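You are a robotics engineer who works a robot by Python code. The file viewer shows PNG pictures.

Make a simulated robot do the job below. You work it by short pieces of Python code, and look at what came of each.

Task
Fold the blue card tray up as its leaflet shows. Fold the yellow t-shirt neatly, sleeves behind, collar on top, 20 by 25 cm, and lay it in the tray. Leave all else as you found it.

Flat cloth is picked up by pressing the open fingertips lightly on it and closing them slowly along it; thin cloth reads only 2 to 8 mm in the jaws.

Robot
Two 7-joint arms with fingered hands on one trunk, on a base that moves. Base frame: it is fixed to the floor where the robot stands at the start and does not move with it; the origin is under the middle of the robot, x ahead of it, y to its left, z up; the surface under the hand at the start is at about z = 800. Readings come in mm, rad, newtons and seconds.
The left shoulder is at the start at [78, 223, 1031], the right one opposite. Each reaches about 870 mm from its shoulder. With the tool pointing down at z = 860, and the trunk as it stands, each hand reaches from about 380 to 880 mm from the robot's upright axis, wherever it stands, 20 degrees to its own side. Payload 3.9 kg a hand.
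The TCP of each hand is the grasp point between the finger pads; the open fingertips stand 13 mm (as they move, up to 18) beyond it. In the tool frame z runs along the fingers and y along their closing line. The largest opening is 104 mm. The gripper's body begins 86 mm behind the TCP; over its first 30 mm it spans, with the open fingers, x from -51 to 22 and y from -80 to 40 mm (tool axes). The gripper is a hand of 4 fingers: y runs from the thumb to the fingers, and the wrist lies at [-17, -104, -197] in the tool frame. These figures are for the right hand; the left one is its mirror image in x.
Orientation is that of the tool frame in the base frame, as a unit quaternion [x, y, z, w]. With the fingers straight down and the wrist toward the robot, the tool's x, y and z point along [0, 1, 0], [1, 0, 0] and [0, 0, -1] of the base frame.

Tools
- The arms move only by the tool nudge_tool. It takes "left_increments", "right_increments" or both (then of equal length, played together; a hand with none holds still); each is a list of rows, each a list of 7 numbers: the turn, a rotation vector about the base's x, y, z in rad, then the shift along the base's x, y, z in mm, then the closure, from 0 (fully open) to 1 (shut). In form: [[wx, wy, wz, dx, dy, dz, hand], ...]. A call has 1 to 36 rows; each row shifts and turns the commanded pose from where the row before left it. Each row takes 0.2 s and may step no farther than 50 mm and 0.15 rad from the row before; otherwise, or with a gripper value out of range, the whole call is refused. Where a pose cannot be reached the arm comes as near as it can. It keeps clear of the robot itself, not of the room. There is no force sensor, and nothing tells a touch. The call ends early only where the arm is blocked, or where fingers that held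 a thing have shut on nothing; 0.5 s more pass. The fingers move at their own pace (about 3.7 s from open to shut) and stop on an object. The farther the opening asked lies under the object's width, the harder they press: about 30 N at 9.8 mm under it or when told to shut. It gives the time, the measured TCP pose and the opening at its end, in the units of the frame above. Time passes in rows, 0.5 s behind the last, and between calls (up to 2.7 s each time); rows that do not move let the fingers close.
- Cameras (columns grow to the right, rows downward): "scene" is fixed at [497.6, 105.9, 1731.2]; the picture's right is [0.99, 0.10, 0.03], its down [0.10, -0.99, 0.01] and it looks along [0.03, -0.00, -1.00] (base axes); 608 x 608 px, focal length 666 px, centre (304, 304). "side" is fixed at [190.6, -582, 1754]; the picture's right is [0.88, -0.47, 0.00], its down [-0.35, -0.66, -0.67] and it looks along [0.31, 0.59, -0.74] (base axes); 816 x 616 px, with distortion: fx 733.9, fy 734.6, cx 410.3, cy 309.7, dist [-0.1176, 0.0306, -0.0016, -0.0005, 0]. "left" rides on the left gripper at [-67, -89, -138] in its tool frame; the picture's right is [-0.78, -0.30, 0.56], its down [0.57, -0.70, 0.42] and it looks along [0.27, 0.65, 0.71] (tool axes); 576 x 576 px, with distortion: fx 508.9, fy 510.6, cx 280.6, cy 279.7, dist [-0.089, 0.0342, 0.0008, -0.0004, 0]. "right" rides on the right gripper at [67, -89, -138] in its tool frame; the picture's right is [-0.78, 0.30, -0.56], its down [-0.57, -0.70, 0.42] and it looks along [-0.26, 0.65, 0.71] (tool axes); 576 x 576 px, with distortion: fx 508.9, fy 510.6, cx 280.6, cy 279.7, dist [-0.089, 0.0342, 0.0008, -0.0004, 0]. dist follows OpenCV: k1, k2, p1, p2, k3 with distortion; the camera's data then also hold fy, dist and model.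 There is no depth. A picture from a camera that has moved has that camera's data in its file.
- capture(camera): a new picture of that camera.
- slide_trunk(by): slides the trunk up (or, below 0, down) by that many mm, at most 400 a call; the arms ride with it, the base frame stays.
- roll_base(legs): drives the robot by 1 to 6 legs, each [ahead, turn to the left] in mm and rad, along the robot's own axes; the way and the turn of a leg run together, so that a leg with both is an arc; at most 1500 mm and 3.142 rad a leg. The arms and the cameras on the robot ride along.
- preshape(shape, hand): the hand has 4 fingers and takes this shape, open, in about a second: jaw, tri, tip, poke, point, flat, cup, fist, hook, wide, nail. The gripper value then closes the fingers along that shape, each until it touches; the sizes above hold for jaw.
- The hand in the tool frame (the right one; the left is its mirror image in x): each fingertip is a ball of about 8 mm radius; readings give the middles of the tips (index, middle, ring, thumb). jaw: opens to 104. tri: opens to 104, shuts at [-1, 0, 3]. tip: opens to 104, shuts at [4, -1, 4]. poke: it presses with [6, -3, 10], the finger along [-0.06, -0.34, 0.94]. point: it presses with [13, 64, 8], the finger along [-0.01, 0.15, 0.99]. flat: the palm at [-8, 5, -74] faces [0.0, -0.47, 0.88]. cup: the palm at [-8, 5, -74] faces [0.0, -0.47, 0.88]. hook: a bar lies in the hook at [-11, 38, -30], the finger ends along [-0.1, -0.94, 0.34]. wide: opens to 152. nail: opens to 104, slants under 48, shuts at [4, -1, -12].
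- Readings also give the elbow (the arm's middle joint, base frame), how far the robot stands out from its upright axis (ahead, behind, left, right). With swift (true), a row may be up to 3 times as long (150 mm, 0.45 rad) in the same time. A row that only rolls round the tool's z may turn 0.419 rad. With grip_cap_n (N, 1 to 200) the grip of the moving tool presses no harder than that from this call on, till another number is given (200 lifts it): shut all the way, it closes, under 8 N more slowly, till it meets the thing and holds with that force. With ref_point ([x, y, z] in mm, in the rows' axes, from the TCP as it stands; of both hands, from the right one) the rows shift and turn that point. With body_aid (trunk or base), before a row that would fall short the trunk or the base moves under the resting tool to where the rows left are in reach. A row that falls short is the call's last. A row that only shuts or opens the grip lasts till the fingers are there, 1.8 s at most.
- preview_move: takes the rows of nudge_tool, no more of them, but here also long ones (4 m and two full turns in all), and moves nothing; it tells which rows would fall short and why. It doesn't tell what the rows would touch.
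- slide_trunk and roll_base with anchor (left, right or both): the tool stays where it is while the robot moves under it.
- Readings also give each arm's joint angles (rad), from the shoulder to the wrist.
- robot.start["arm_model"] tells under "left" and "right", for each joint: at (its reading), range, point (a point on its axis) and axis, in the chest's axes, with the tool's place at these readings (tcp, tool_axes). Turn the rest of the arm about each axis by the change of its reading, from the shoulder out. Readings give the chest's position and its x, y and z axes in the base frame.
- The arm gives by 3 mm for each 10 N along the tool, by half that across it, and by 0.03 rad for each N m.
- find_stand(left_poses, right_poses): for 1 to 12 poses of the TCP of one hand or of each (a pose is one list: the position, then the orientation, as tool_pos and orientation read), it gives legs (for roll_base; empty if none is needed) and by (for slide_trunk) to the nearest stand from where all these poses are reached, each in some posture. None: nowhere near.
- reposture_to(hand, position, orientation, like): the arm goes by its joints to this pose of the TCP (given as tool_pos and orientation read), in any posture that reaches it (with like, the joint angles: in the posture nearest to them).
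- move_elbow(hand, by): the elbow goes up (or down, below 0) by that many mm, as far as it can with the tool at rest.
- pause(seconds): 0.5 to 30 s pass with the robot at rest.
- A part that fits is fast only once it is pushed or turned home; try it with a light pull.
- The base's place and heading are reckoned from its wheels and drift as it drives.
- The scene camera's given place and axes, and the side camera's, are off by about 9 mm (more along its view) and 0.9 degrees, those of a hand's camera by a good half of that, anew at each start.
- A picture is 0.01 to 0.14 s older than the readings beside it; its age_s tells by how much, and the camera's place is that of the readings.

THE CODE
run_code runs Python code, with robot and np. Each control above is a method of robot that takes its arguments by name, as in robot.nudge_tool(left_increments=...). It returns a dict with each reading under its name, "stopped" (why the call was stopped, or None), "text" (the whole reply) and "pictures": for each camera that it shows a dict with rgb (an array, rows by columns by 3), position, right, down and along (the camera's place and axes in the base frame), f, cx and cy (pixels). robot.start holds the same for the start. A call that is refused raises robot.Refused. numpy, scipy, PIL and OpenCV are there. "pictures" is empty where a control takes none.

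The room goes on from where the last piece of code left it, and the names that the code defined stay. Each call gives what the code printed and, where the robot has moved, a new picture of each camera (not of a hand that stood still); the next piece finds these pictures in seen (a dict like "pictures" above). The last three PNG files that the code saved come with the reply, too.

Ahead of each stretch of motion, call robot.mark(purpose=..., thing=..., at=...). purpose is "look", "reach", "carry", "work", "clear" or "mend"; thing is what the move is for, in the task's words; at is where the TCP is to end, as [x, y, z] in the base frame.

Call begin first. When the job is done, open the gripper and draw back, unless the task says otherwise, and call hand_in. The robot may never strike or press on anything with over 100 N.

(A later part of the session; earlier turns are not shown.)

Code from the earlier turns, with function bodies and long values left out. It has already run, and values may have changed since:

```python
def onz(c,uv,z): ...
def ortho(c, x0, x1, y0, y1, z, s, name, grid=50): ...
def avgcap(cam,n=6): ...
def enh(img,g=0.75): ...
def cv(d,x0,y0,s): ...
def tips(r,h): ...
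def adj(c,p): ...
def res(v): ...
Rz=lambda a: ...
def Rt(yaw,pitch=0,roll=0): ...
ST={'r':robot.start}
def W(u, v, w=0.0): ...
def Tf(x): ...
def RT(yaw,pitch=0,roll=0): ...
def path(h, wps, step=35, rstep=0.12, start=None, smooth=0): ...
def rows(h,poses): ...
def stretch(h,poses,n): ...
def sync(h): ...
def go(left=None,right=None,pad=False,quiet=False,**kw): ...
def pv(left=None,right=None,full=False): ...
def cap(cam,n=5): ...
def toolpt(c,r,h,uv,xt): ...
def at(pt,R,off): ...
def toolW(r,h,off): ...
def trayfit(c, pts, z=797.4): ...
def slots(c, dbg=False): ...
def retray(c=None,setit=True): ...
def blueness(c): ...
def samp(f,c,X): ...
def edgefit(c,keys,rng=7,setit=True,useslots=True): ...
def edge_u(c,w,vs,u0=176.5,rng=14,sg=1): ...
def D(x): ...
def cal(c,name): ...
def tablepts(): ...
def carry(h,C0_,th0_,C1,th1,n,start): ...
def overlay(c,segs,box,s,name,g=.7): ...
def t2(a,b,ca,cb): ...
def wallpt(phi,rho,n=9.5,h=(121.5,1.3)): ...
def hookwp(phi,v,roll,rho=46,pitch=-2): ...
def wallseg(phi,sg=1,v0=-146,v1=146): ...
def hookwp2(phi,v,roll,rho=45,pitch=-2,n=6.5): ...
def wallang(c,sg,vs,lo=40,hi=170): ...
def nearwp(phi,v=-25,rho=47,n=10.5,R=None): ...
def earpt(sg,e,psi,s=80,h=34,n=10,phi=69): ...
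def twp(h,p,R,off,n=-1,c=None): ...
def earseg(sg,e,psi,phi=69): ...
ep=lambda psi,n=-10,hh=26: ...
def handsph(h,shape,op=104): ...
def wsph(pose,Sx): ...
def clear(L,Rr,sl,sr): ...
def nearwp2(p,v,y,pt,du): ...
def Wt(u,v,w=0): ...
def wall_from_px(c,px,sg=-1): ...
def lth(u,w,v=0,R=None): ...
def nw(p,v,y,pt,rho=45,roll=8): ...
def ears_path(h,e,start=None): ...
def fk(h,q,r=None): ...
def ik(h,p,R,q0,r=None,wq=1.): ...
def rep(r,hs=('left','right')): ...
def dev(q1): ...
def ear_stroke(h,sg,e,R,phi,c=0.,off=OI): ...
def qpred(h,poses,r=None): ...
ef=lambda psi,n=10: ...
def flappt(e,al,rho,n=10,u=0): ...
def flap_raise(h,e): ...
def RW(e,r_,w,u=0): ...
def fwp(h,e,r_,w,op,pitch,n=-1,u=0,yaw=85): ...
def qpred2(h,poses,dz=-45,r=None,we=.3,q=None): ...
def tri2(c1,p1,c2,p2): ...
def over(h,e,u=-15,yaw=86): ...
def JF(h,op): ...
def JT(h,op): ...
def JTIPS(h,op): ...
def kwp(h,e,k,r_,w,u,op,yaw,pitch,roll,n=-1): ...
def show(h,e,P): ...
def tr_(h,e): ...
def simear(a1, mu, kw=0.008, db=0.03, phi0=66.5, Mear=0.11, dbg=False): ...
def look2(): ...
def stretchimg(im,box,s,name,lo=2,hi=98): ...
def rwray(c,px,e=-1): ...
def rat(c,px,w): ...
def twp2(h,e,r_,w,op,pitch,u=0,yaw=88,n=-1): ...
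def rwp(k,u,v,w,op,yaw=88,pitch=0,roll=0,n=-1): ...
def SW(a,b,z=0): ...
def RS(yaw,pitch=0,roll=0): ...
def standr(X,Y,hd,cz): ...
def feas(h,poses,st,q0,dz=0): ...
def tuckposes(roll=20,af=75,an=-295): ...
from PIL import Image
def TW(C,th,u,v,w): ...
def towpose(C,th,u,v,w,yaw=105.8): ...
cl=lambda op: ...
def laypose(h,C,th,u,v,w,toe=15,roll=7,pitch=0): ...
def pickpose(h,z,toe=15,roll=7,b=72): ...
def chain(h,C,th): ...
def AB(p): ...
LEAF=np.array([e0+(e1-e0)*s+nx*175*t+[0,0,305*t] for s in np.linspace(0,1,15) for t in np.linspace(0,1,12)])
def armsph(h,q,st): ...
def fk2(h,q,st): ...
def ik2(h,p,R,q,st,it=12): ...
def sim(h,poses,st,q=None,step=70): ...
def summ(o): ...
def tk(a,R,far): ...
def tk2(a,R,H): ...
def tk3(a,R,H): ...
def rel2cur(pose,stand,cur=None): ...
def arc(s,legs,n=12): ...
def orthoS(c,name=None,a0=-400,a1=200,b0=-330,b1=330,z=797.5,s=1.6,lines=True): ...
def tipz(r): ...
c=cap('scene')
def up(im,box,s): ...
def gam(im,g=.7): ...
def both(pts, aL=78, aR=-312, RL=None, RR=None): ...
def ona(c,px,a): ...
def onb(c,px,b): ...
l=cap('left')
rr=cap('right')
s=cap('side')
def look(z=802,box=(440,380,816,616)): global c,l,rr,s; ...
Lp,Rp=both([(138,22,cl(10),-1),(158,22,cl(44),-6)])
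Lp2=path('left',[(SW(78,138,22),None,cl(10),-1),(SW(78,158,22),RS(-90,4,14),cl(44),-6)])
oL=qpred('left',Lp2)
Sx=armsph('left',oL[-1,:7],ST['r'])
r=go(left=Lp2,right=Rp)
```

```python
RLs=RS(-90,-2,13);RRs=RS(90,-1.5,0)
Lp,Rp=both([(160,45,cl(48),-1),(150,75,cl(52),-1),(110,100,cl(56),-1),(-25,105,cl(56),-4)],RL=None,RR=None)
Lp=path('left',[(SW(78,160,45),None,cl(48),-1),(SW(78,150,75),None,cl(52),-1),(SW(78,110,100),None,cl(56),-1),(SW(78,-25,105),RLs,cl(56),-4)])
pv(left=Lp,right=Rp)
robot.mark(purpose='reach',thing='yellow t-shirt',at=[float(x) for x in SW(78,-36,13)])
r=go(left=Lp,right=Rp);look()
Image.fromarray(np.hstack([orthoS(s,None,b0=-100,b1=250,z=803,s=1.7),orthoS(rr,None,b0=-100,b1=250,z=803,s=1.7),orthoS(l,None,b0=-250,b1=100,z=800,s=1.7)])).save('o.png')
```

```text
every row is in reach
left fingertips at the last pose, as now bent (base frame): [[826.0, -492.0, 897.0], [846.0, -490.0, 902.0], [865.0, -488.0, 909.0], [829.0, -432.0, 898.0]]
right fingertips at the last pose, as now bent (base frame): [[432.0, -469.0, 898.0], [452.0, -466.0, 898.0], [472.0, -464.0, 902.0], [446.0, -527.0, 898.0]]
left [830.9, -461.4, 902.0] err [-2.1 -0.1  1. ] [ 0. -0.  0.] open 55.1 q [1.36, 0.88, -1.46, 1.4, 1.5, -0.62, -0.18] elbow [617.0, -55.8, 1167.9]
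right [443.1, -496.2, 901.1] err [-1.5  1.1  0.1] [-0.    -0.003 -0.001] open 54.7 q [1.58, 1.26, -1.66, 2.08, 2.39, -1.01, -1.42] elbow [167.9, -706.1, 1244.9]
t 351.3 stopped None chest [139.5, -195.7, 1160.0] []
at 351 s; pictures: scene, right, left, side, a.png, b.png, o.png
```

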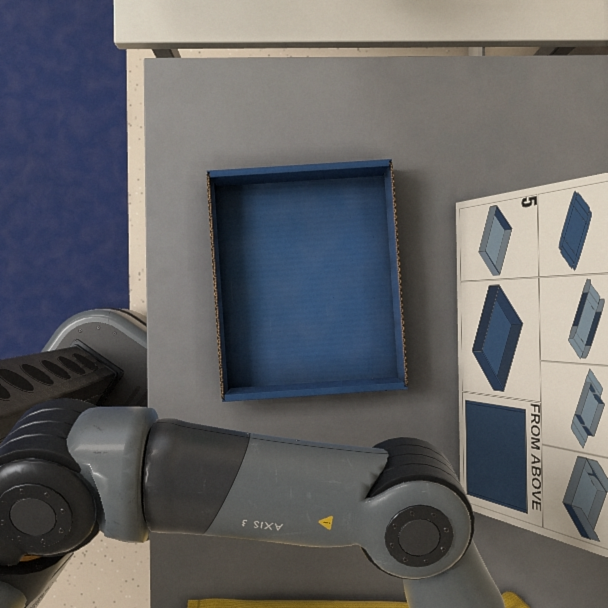

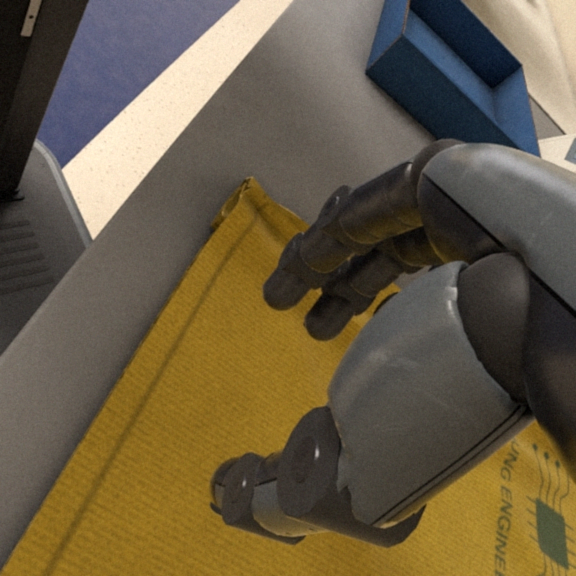

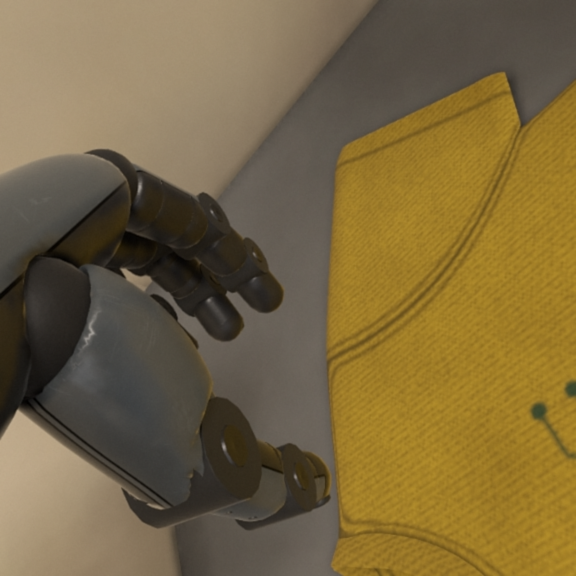

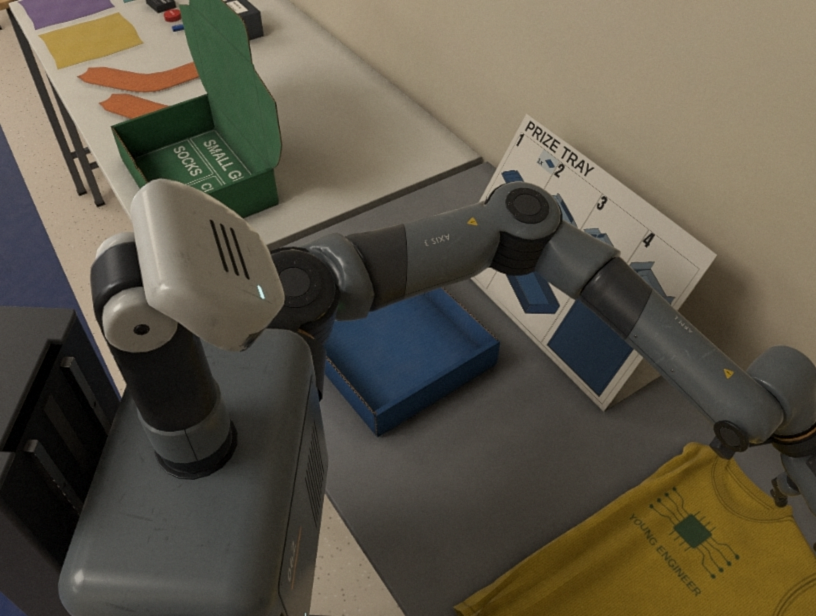

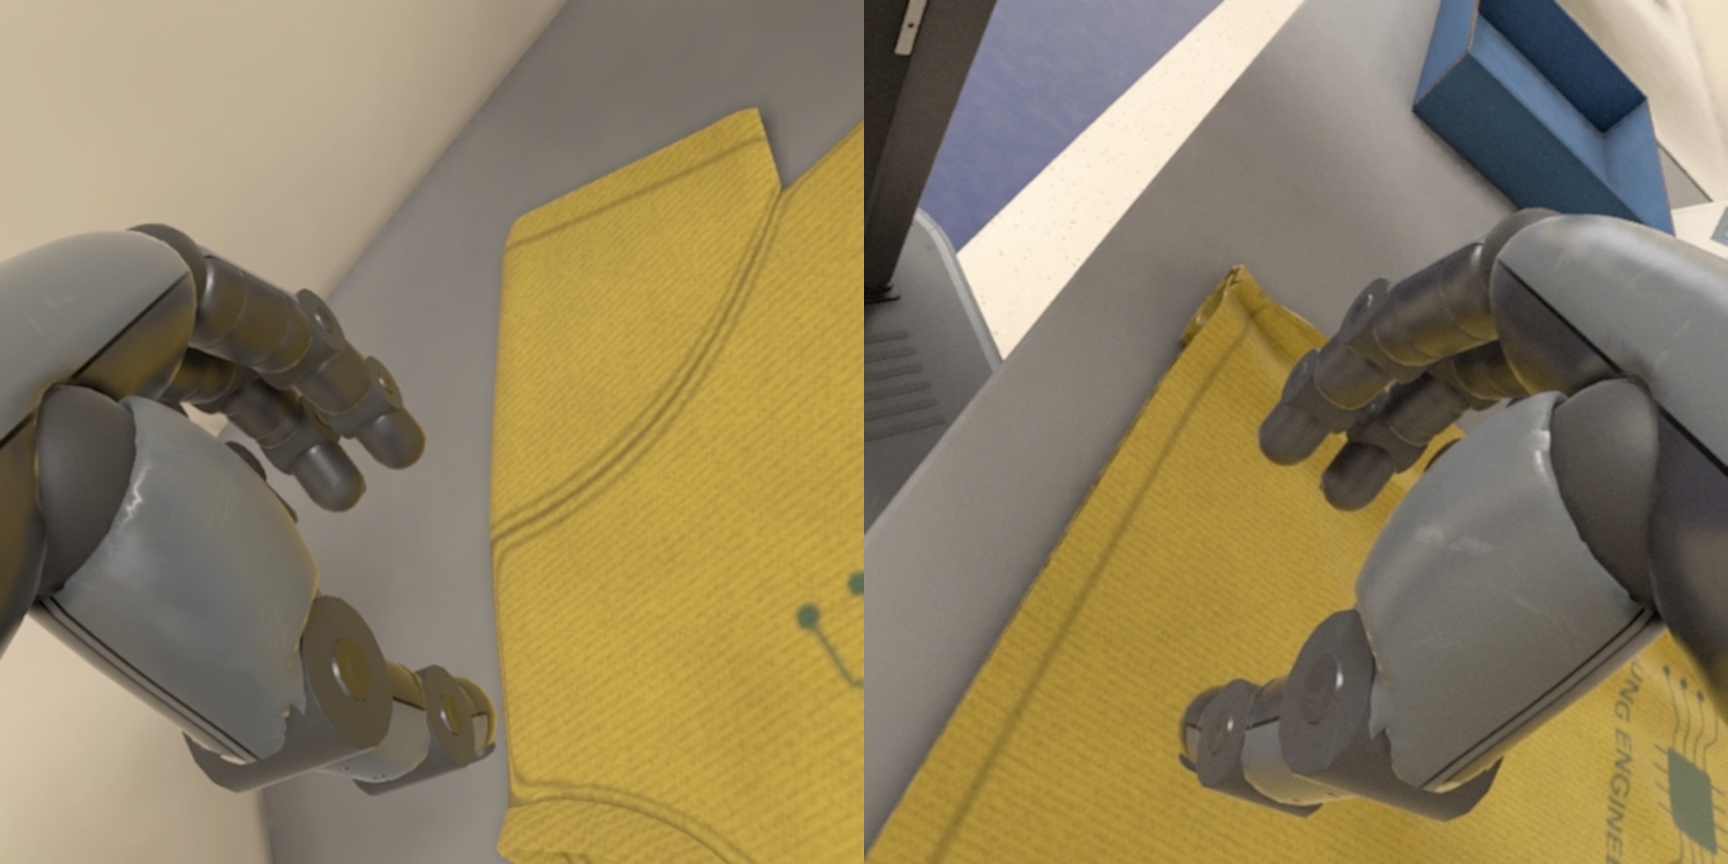

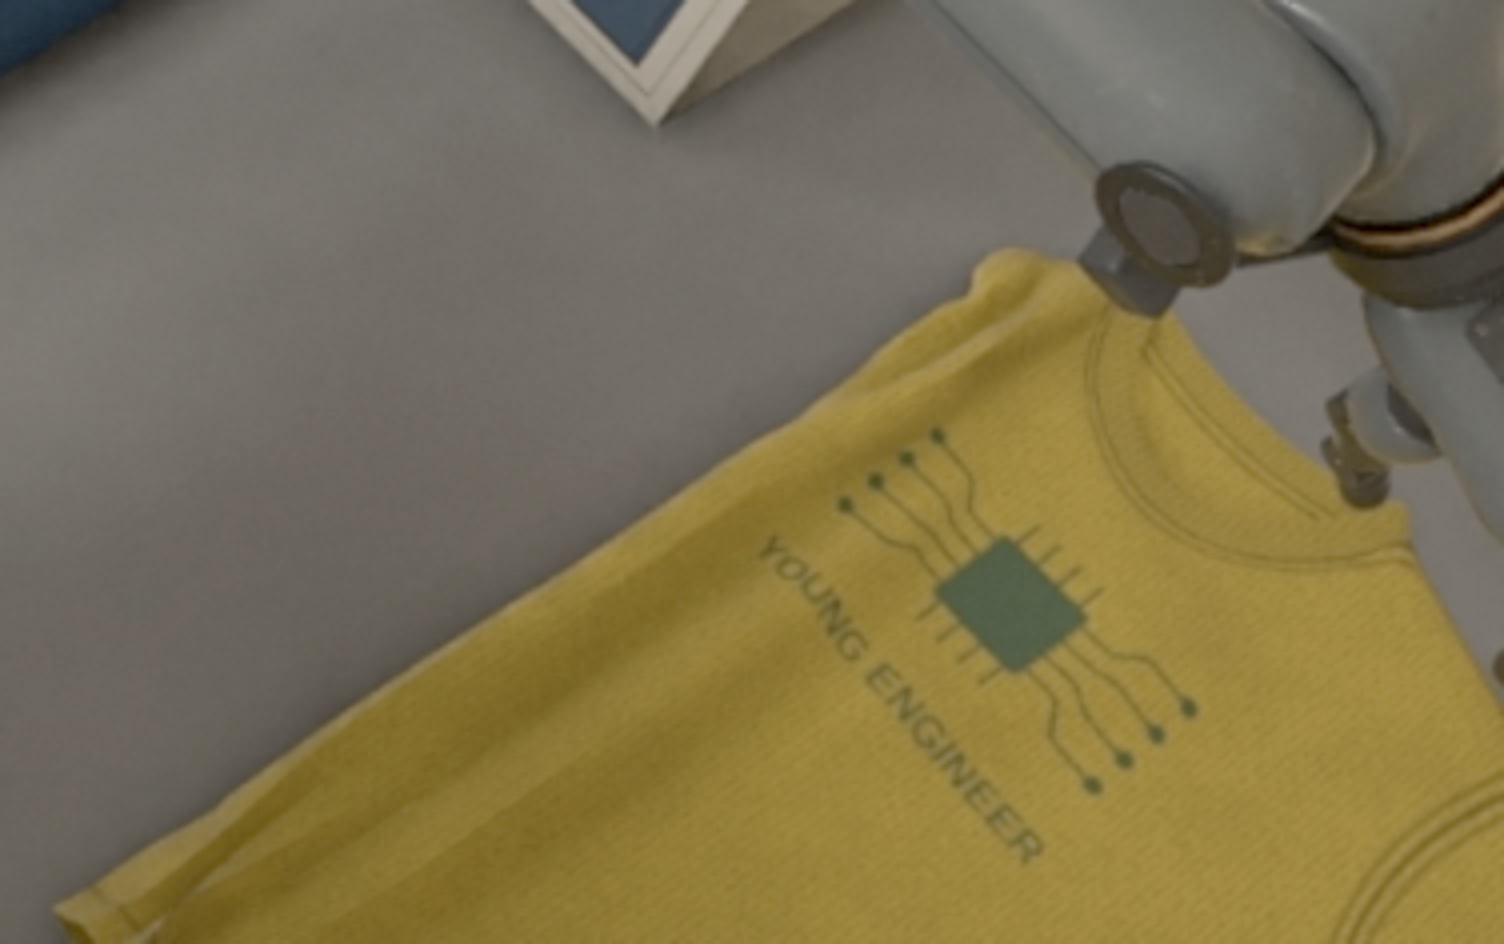

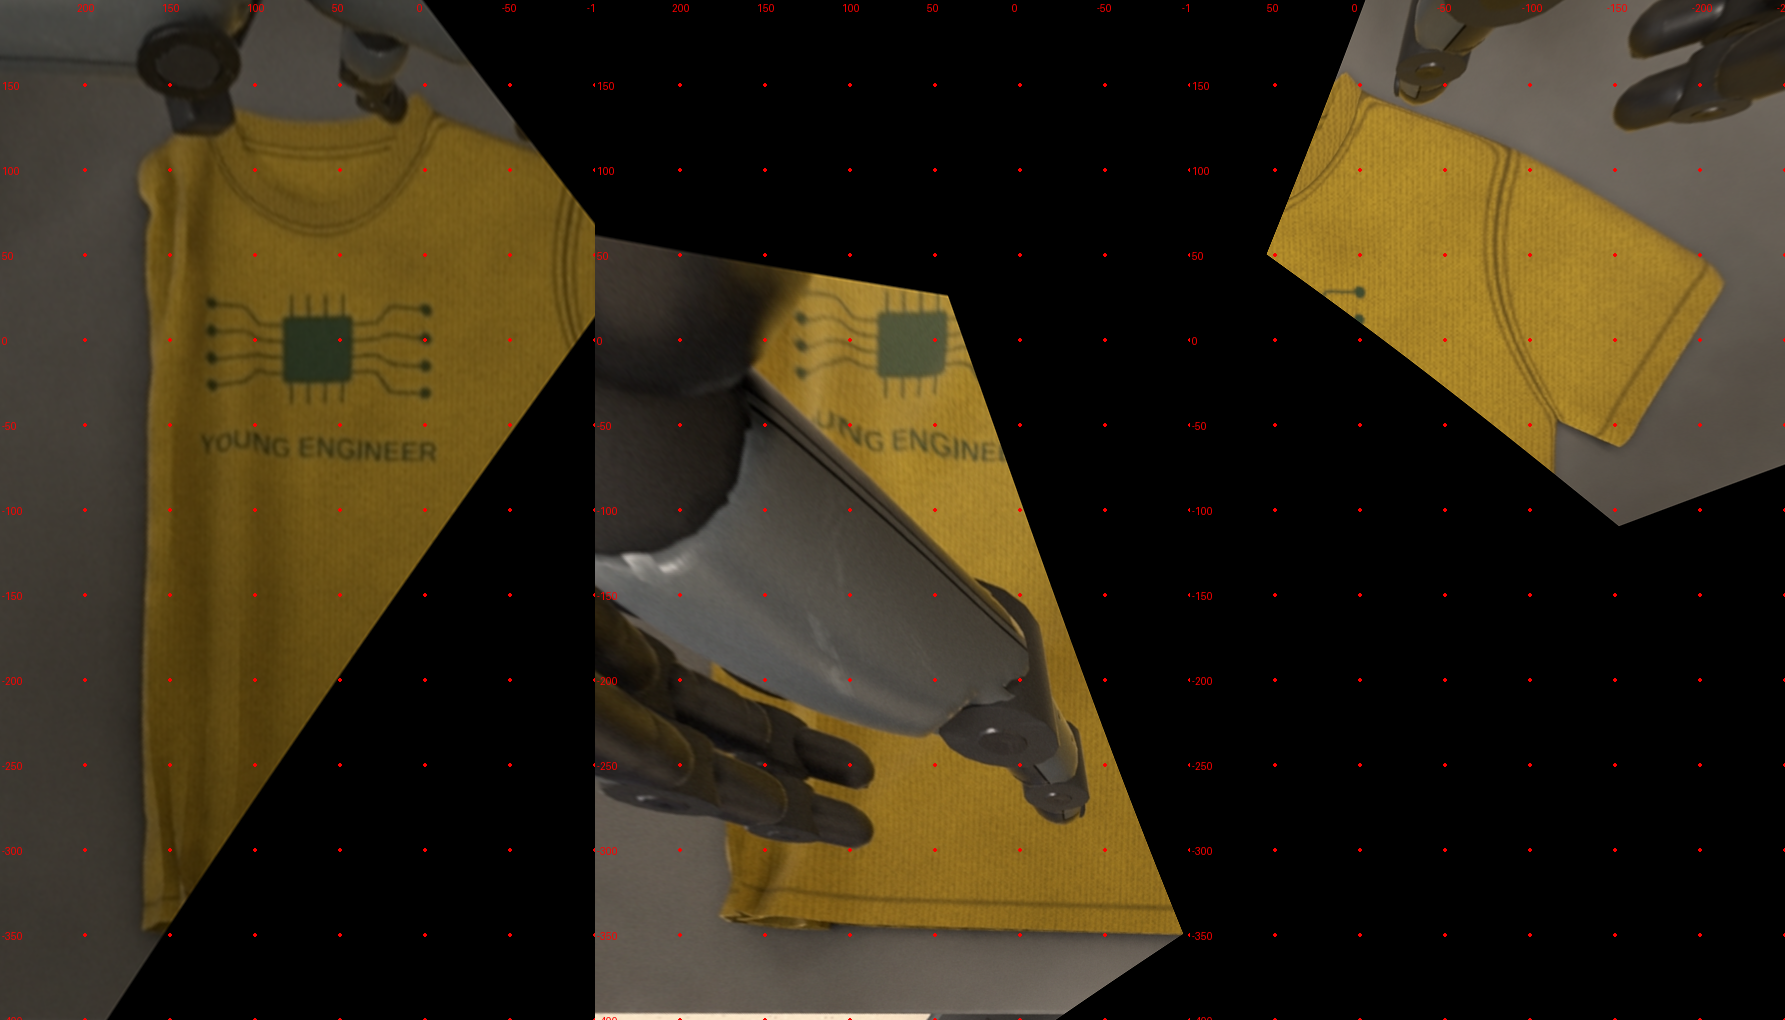

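```python
print('scene edge',[AB(onz(c,[p],808))[0,:2].round().tolist() for p in((190,600),(260,600),(330,600),(400,601))])
Lp,Rp=both([(-34,60,cl(46),-2),(-38,26,cl(44),-2),(-38,12.5,None,-2)],aR=-314)
pv(left=Lp,right=Rp)
robot.mark(purpose='reach',thing='yellow t-shirt',at=[float(x) for x in Lp[-1][0]])
r=go(left=Lp,right=Rp);tipz(r)
Sx=armsph('right',r['right_joint angles'],r);print('wall',(AB(Sx[:,:3])[:,1]-Sx[:,3]).min()+322)
```

```text
scene edge [[-343.0, 169.0], [-248.0, 167.0], [-152.0, 164.0], [-56.0, 161.0]]
every row is in reach
left fingertips at the last pose, as now bent (base frame): [[827.0, -510.0, 805.0], [847.0, -508.0, 809.0], [868.0, -507.0, 817.0], [831.0, -438.0, 806.0]]
right fingertips at the last pose, as now bent (base frame): [[429.0, -475.0, 806.0], [450.0, -473.0, 806.0], [472.0, -471.0, 810.0], [446.0, -547.0, 805.0]]
left [832.1, -475.0, 811.9] err [-2.1 -0.7  3.4] [-0.003 -0.004 -0.002] open 43.9 q [1.26, 0.71, -1.51, 1.19, 1.47, -0.49, -0.23] elbow [610.0, -91.1, 1121.1]
right [442.8, -509.3, 812.1] err [-1.   1.2  3.6] [-0.004 -0.005 -0.003] open 43.4 q [1.45, 1.14, -1.75, 1.96, 2.3, -0.9, -1.53] elbow [193.1, -705.9, 1205.0]
t 353.0 stopped None chest [138.4, -195.1, 1159.7] []
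left tips abz [[68.0, -69.3, 807.1], [87.4, -68.9, 812.2], [106.7, -67.6, 819.2], [76.3, -7.4, 808.0]] tool [[-9.0, 30.6, 4.0], [11.1, 30.3, 3.5], [31.5, 29.2, 1.1], [-0.3, -31.3, 2.7]]
right tips abz [[-324.0, -7.9, 808.7], [-304.0, -8.3, 809.2], [-282.5, -6.2, 813.0], [-315.1, -65.2, 809.4]] tool [[9.2, 28.7, 4.0], [-10.8, 28.4, 3.6], [-32.3, 30.6, -0.1], [0.1, -28.5, 2.1]]
wall 53.2845970116947
at 353 s; pictures: scene, right, left, side
```

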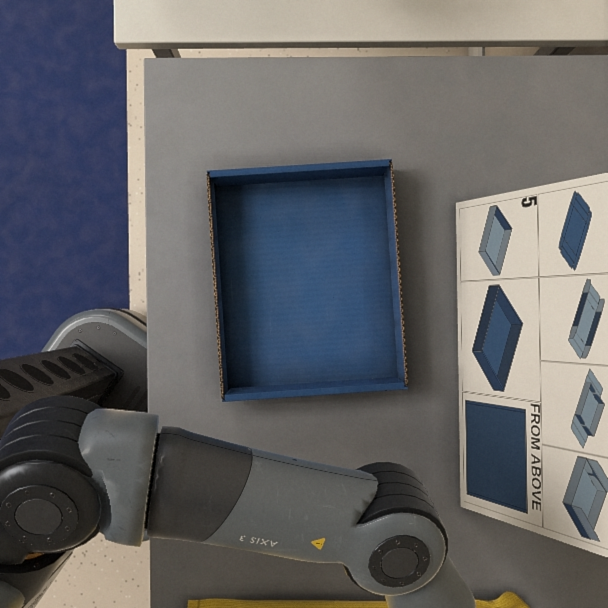

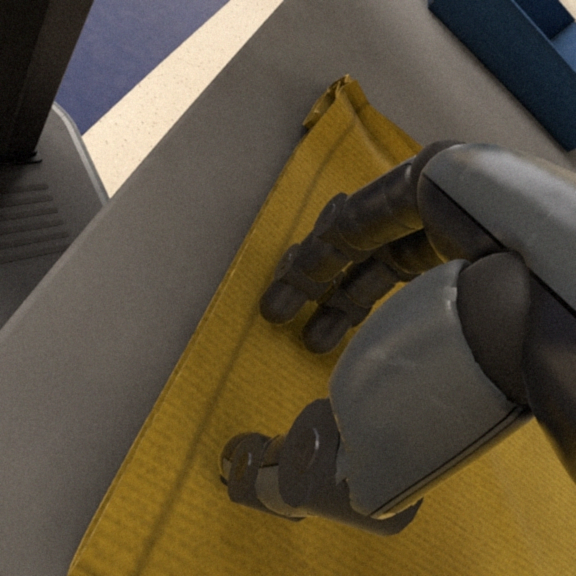

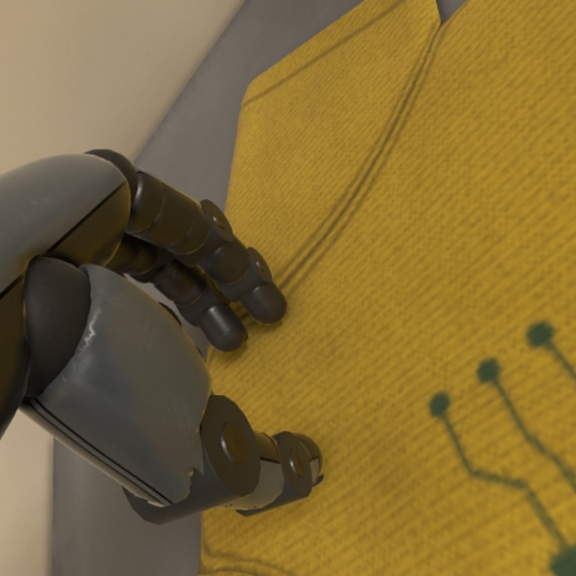

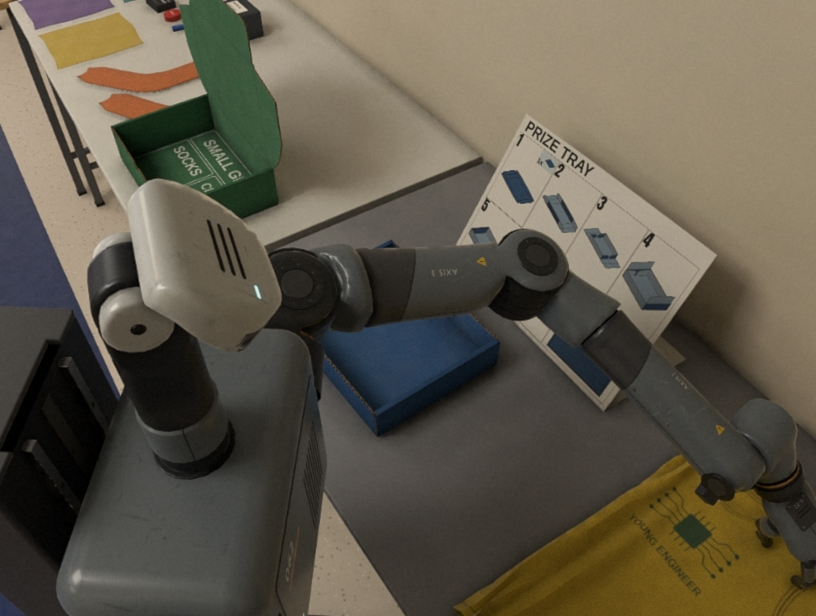

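```python
print('hem right corner',AB(onz(cap('right'),[(70,572)],800)).round())
Lp,Rp=both([(-20,12.5,1.,-12),(-20,12.5,1.,-1)],aR=-314)
robot.mark(purpose='work',thing='yellow t-shirt',at=[float(x) for x in Lp[-1][0]])
r=go(left=Lp,right=Rp);tipz(r);look()
```

```text
hem right corner [[-347. -108.    4.]]
left [830.8, -457.6, 811.9] err [-1.7 -1.3  3.4] [-0.003 -0.003 -0.002] open 4.5 q [1.25, 0.78, -1.51, 1.27, 1.44, -0.48, -0.21] elbow [613.1, -71.0, 1124.1]
right [441.5, -492.1, 811.0] err [-0.7  0.4  2.5] [ 0.    -0.005 -0.003] open 11.0 q [1.45, 1.12, -1.75, 1.99, 2.28, -0.86, -1.49] elbow [197.9, -705.0, 1204.0]
t 356.1 stopped None chest [138.4, -195.7, 1159.6] []
left tips abz [[68.5, -32.7, 806.5], [87.1, -31.1, 811.7], [105.3, -27.4, 818.1], [75.7, -16.6, 810.9]] tool [[-8.8, 11.4, 3.9], [10.5, 10.0, 3.1], [29.7, 6.5, 0.8], [-0.7, -4.5, 0.7]]
right tips abz [[-322.7, -9.2, 807.2], [-303.7, -8.1, 808.1], [-284.1, -11.4, 811.2], [-314.7, -27.4, 809.6]] tool [[8.1, 10.2, 4.0], [-10.9, 11.3, 3.2], [-30.5, 8.2, 0.2], [0.1, -7.9, 1.2]]
at 356 s; pictures: scene, right, left, side, a.png, b.png
```

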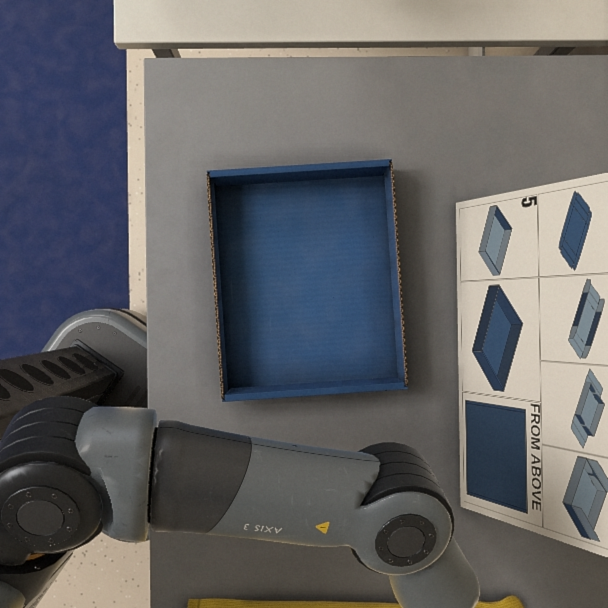

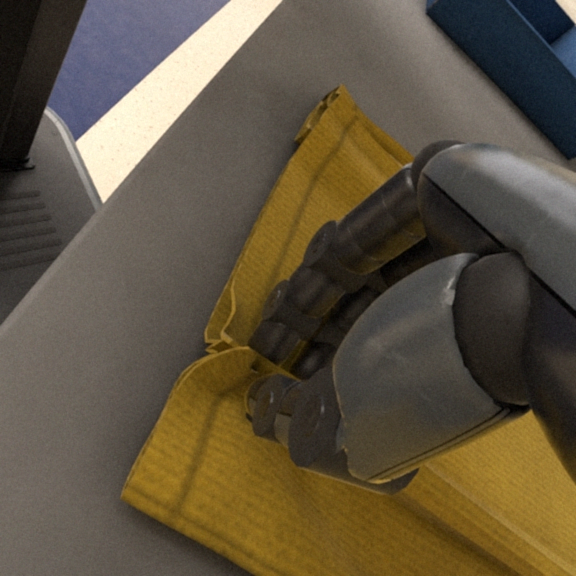

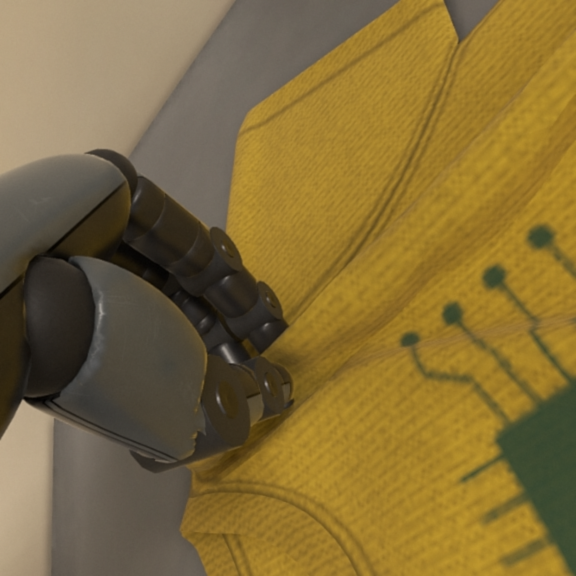

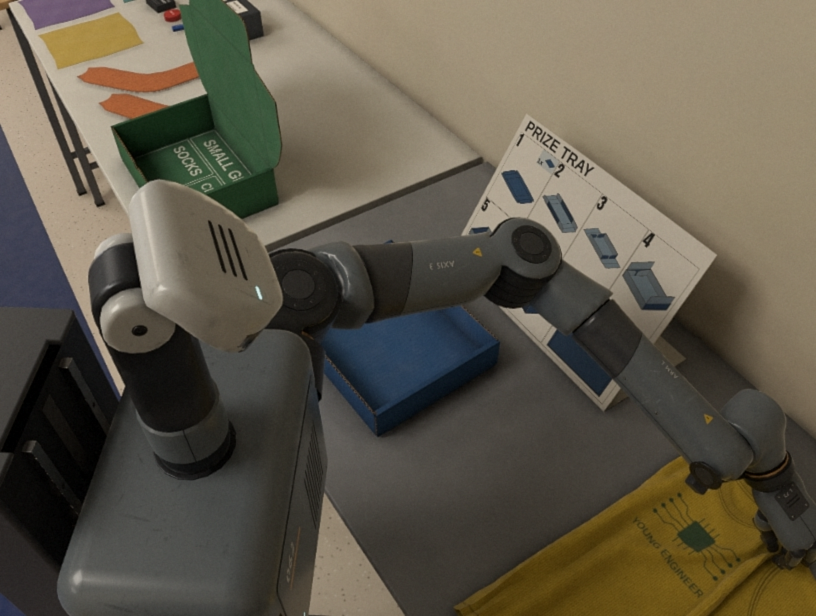

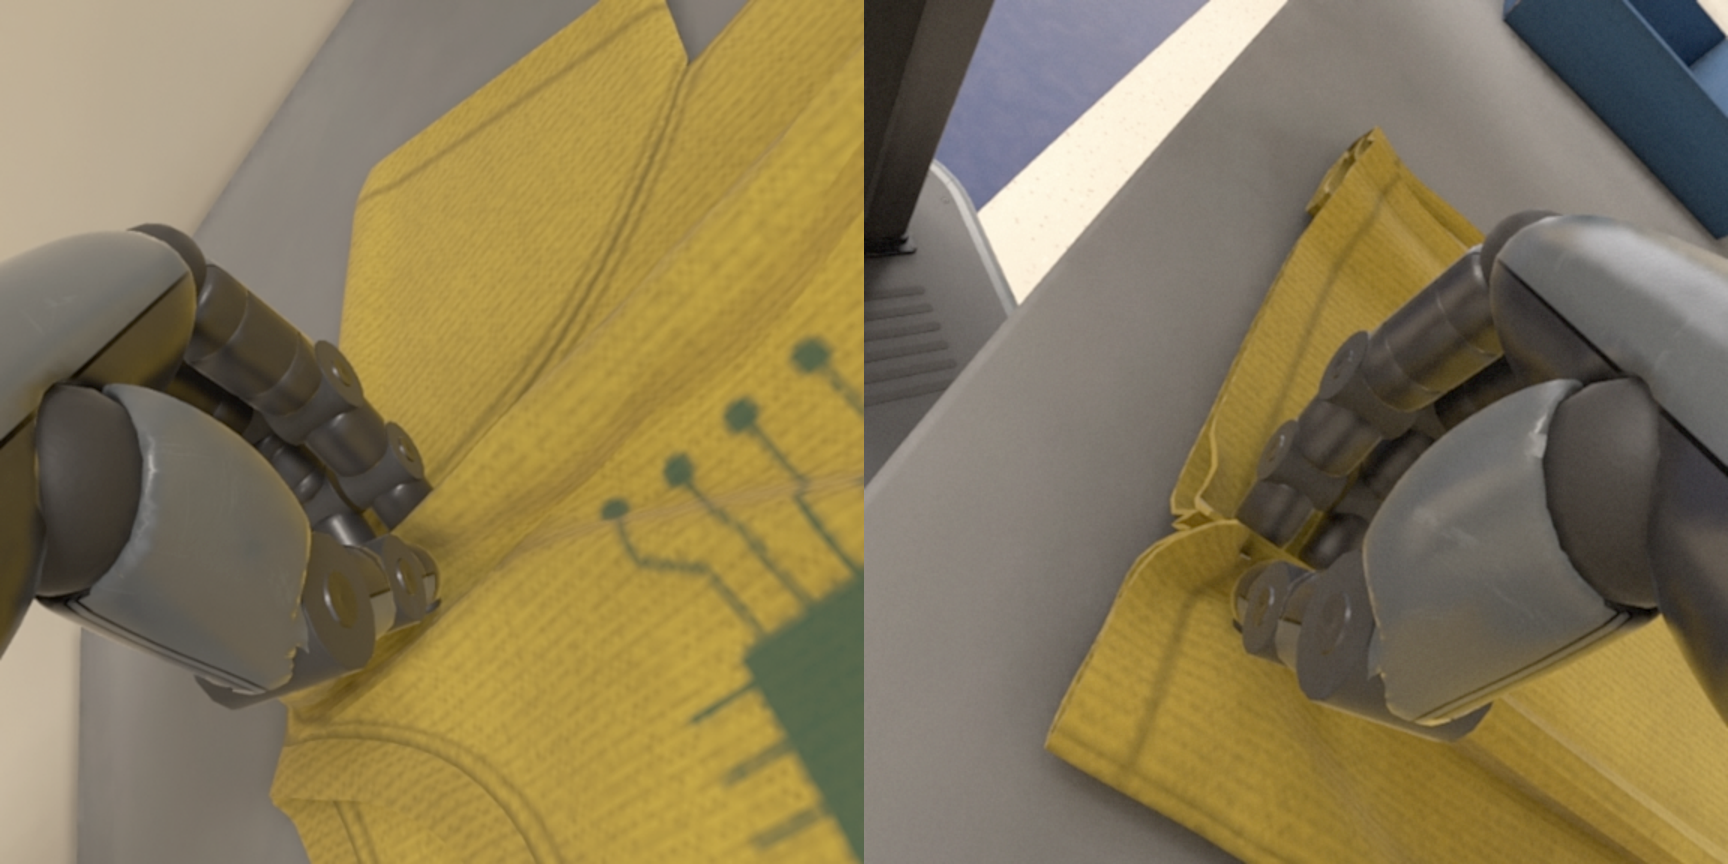

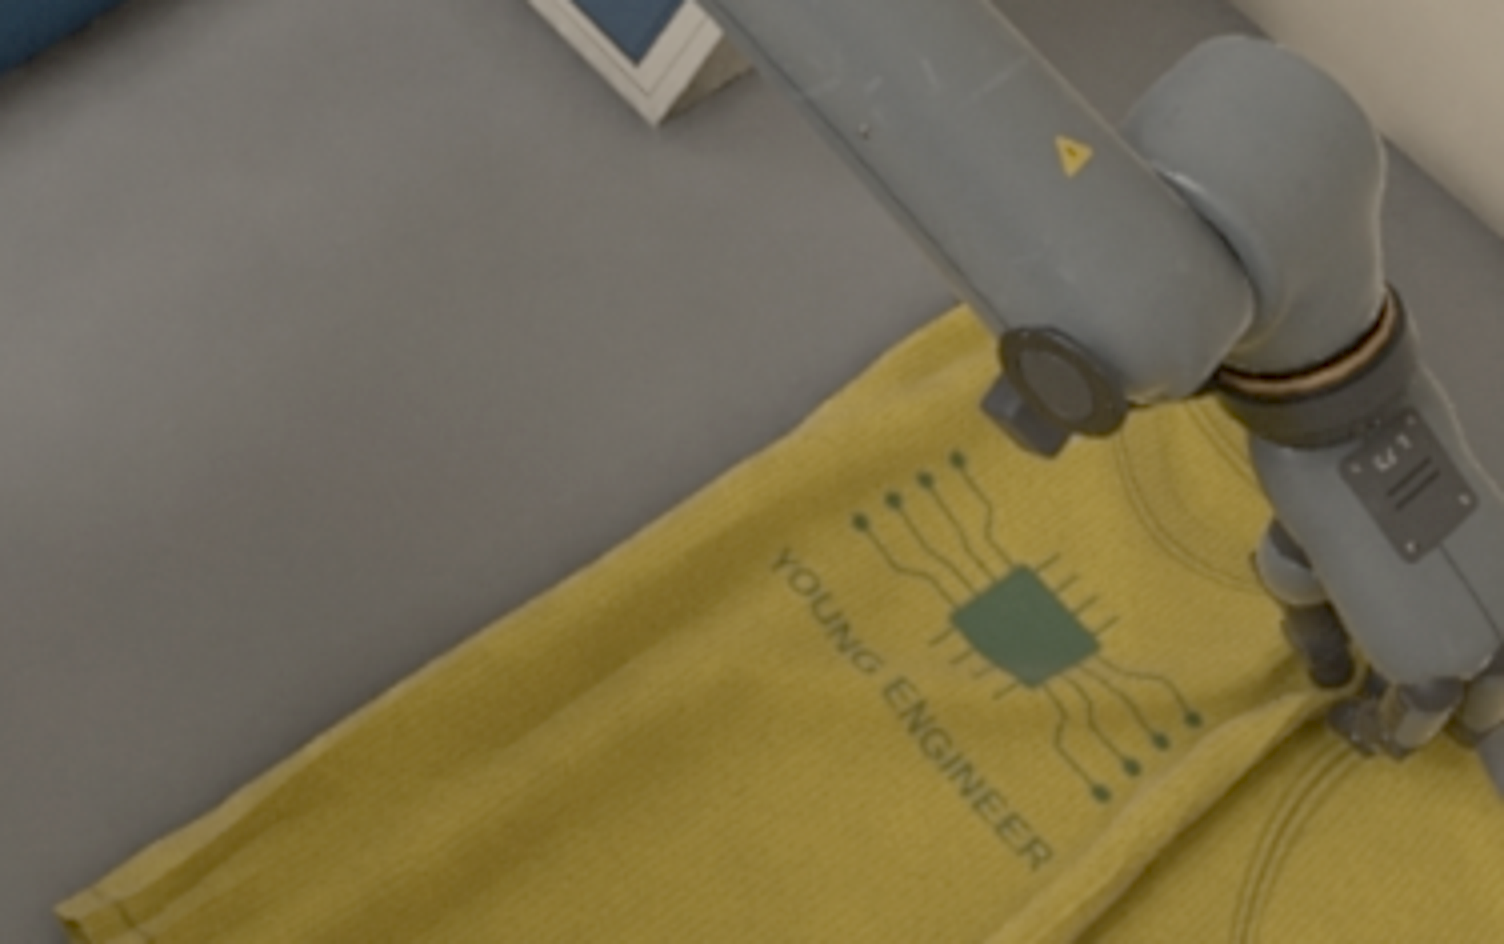

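```python
Lp,Rp=both([(-17,22,None,-1),(-5,36,None,-1),(50,88,None,-3)],aR=-314)
pv(left=Lp,right=Rp)
robot.mark(purpose='work',thing='yellow t-shirt',at=[float(x) for x in SW(78,138,172)])
r=go(left=Lp,right=Rp);tipz(r);look()
```

```text
every row is in reach
left fingertips at the last pose, as now bent (base frame): [[819.0, -399.0, 880.0], [837.0, -396.0, 885.0], [854.0, -390.0, 891.0], [824.0, -383.0, 885.0]]
right fingertips at the last pose, as now bent (base frame): [[426.0, -413.0, 882.0], [445.0, -410.0, 882.0], [464.0, -411.0, 884.0], [436.0, -430.0, 883.0]]
left [824.8, -386.6, 885.1] err [-1.2  0.   1.1] [0.    0.002 0.   ] open 1.8 q [1.27, 1.1, -1.46, 1.62, 1.46, -0.56, -0.18] elbow [610.0, 11.8, 1172.1]
right [434.9, -422.3, 884.6] err [-0.8  0.5  0.6] [-0.002 -0.003 -0.003] open 4.3 q [1.61, 1.14, -1.71, 2.21, 2.28, -0.81, -1.23] elbow [200.1, -697.1, 1244.9]
t 358.1 stopped None chest [139.6, -195.9, 1161.0] []
left tips abz [[70.3, 37.8, 878.8], [88.5, 39.7, 884.6], [106.4, 46.7, 892.4], [76.6, 51.7, 885.2]] tool [[-7.8, 12.1, 5.1], [11.2, 10.4, 3.5], [30.5, 3.7, -0.4], [-0.1, -1.5, -0.2]]
right tips abz [[-322.6, 61.0, 880.5], [-303.4, 59.4, 880.6], [-285.1, 55.3, 884.1], [-315.0, 43.4, 882.6]] tool [[7.9, 10.3, 4.3], [-11.3, 8.7, 4.2], [-29.6, 4.7, 0.7], [0.2, -7.3, 1.8]]
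at 358 s; pictures: scene, right, left, side, a.png, b.png
```

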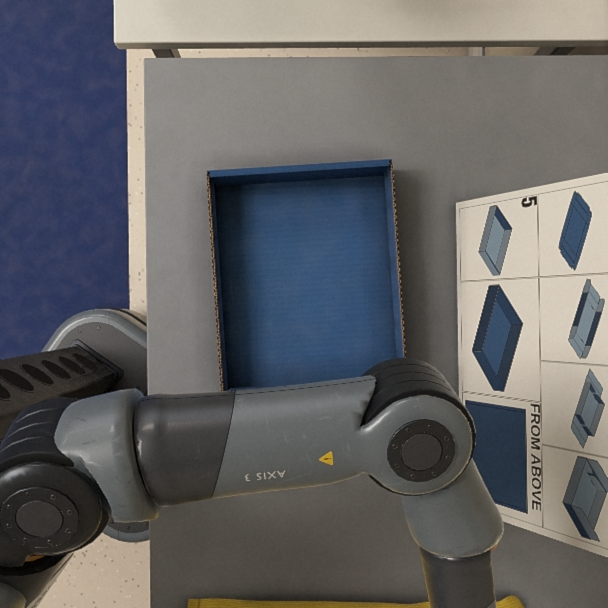

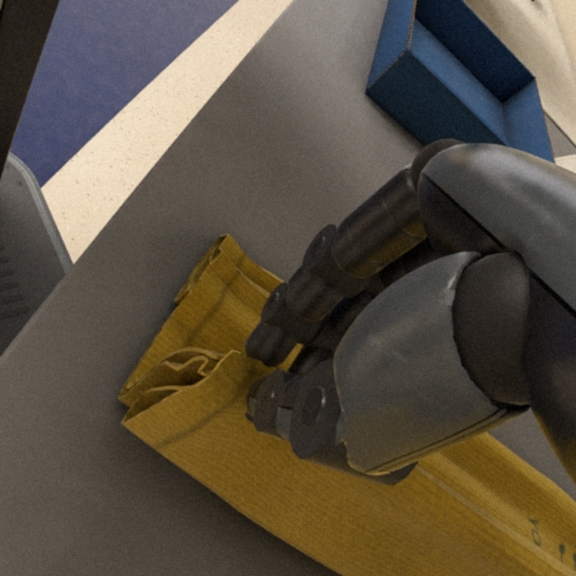

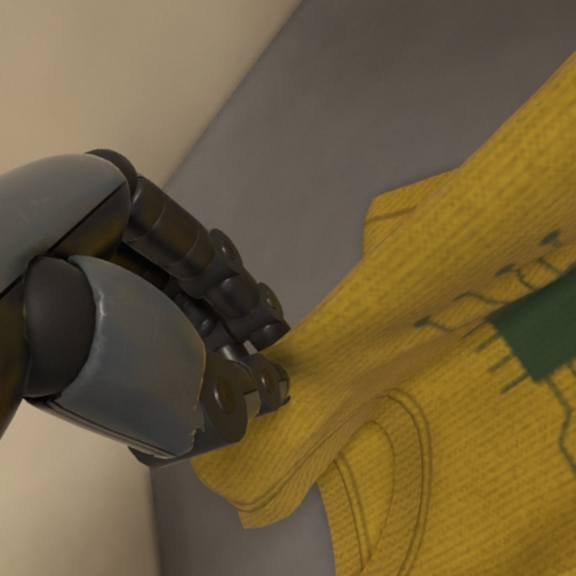

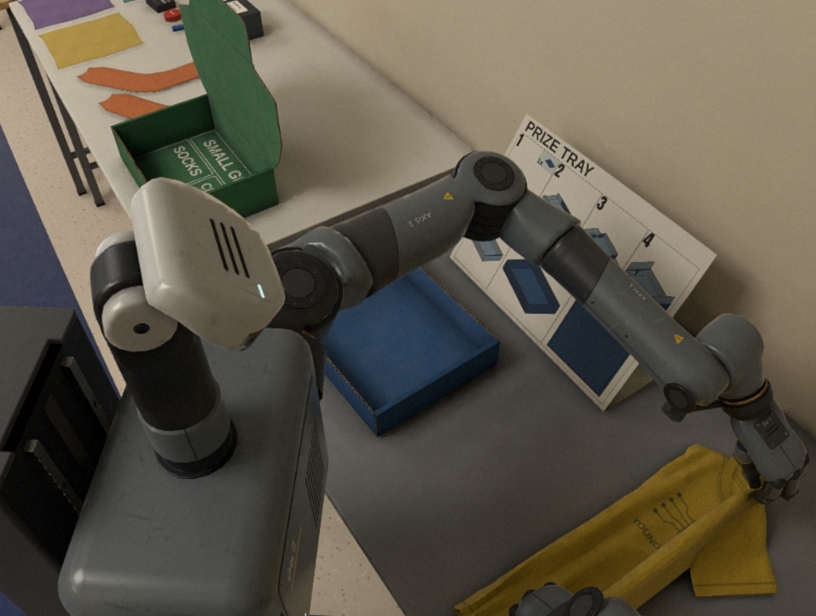

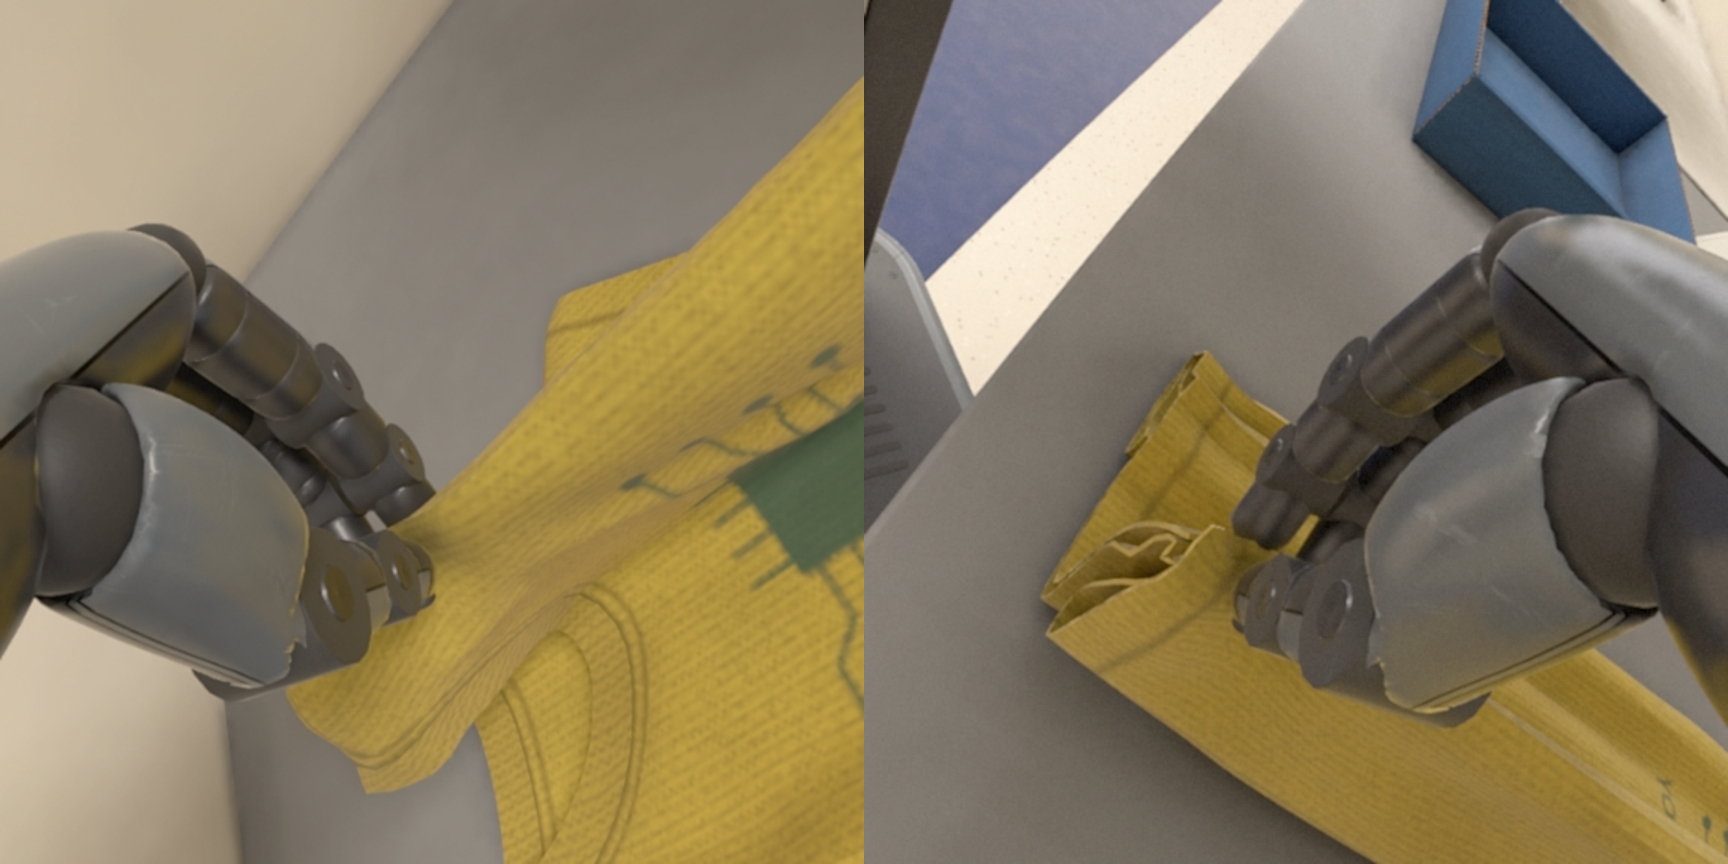

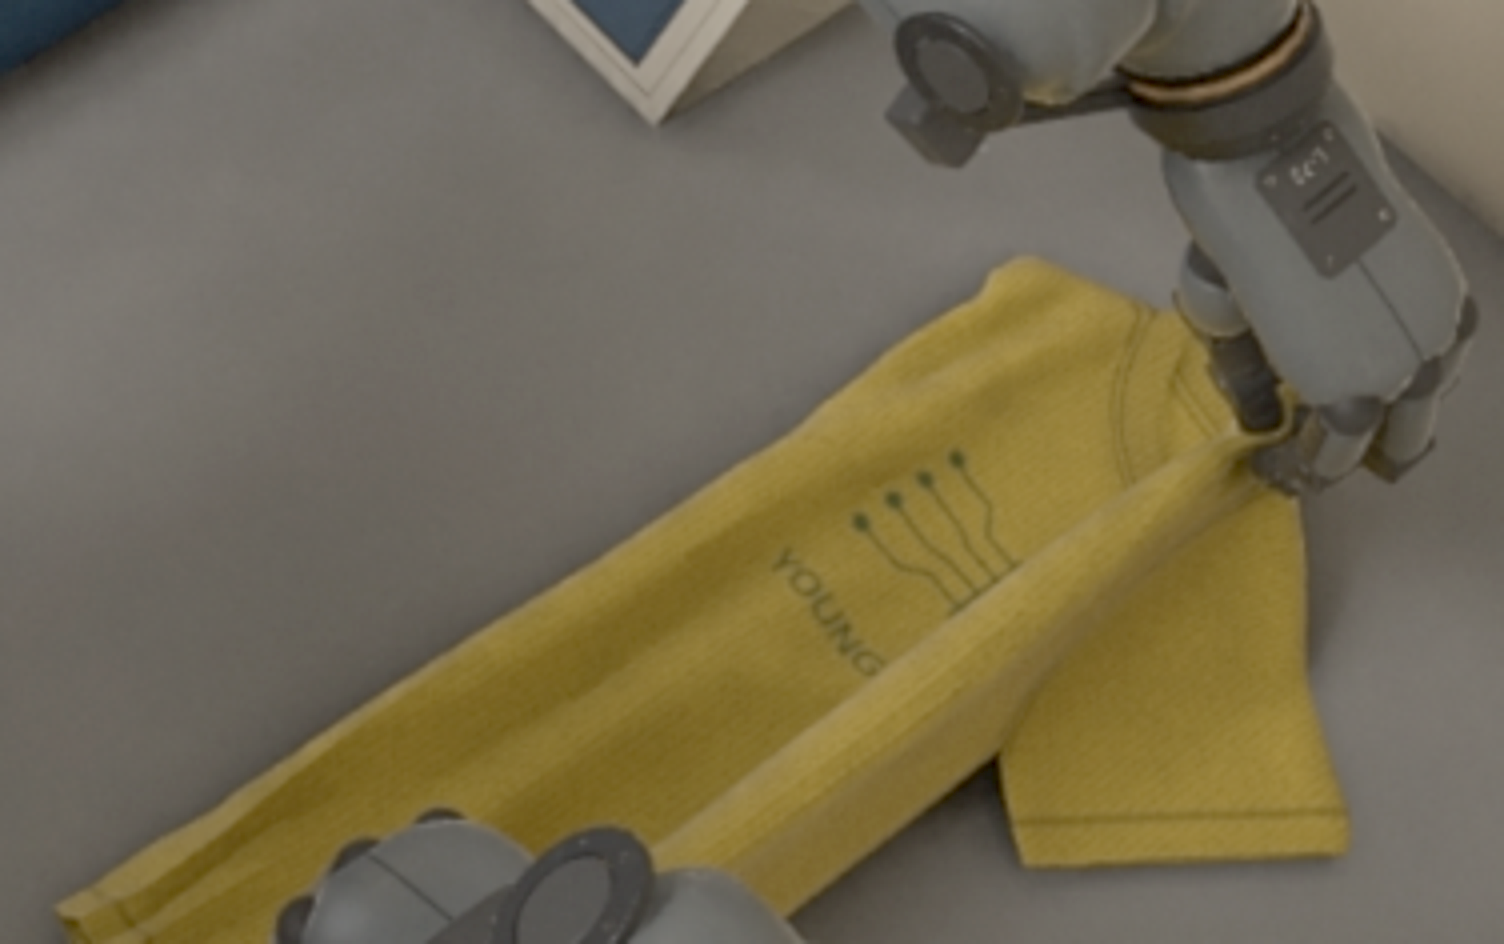

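```python
Image.fromarray(gam(up(rr['rgb'],(90,210,330,470),4.5),.6)).save('a.png')
print('flap corner',ona(rr,[(122,423)],-346).round(),'foot',ona(rr,[(118,399)],-346).round(),'top',ona(rr,[(233,351)],-346).round(),'back arch',ona(rr,[(185,348),(205,378)],-346).round())
print('flap edge on z=0..',AB(onz(rr,[(122,423),(250,520),(340,575)],800)).round().tolist())
print('sleeve corners (side)',AB(onz(s,[(440+1345/4,380+855/4),(440+1024/4,380+863/4)],800)).round().tolist(),'(left)',AB(onz(l,[(373,198)],800)).round())
```

```text
flap corner [[-346.   33.   39.]] foot [[-346.   55.    2.]] top [[-346.   29.  122.]] back arch [[-346.   52.   75.]
 [-346.   26.  110.]]
flap edge on z=0.. [[-340.0, 46.0, 4.0], [-266.0, 36.0, 4.0], [-209.0, 33.0, 4.0]]
sleeve corners (side) [[24.0, -69.0, 4.0], [-69.0, -6.0, 4.0]] (left) [[ 33. -64.   4.]]
at 358 s; pictures: a.png
```

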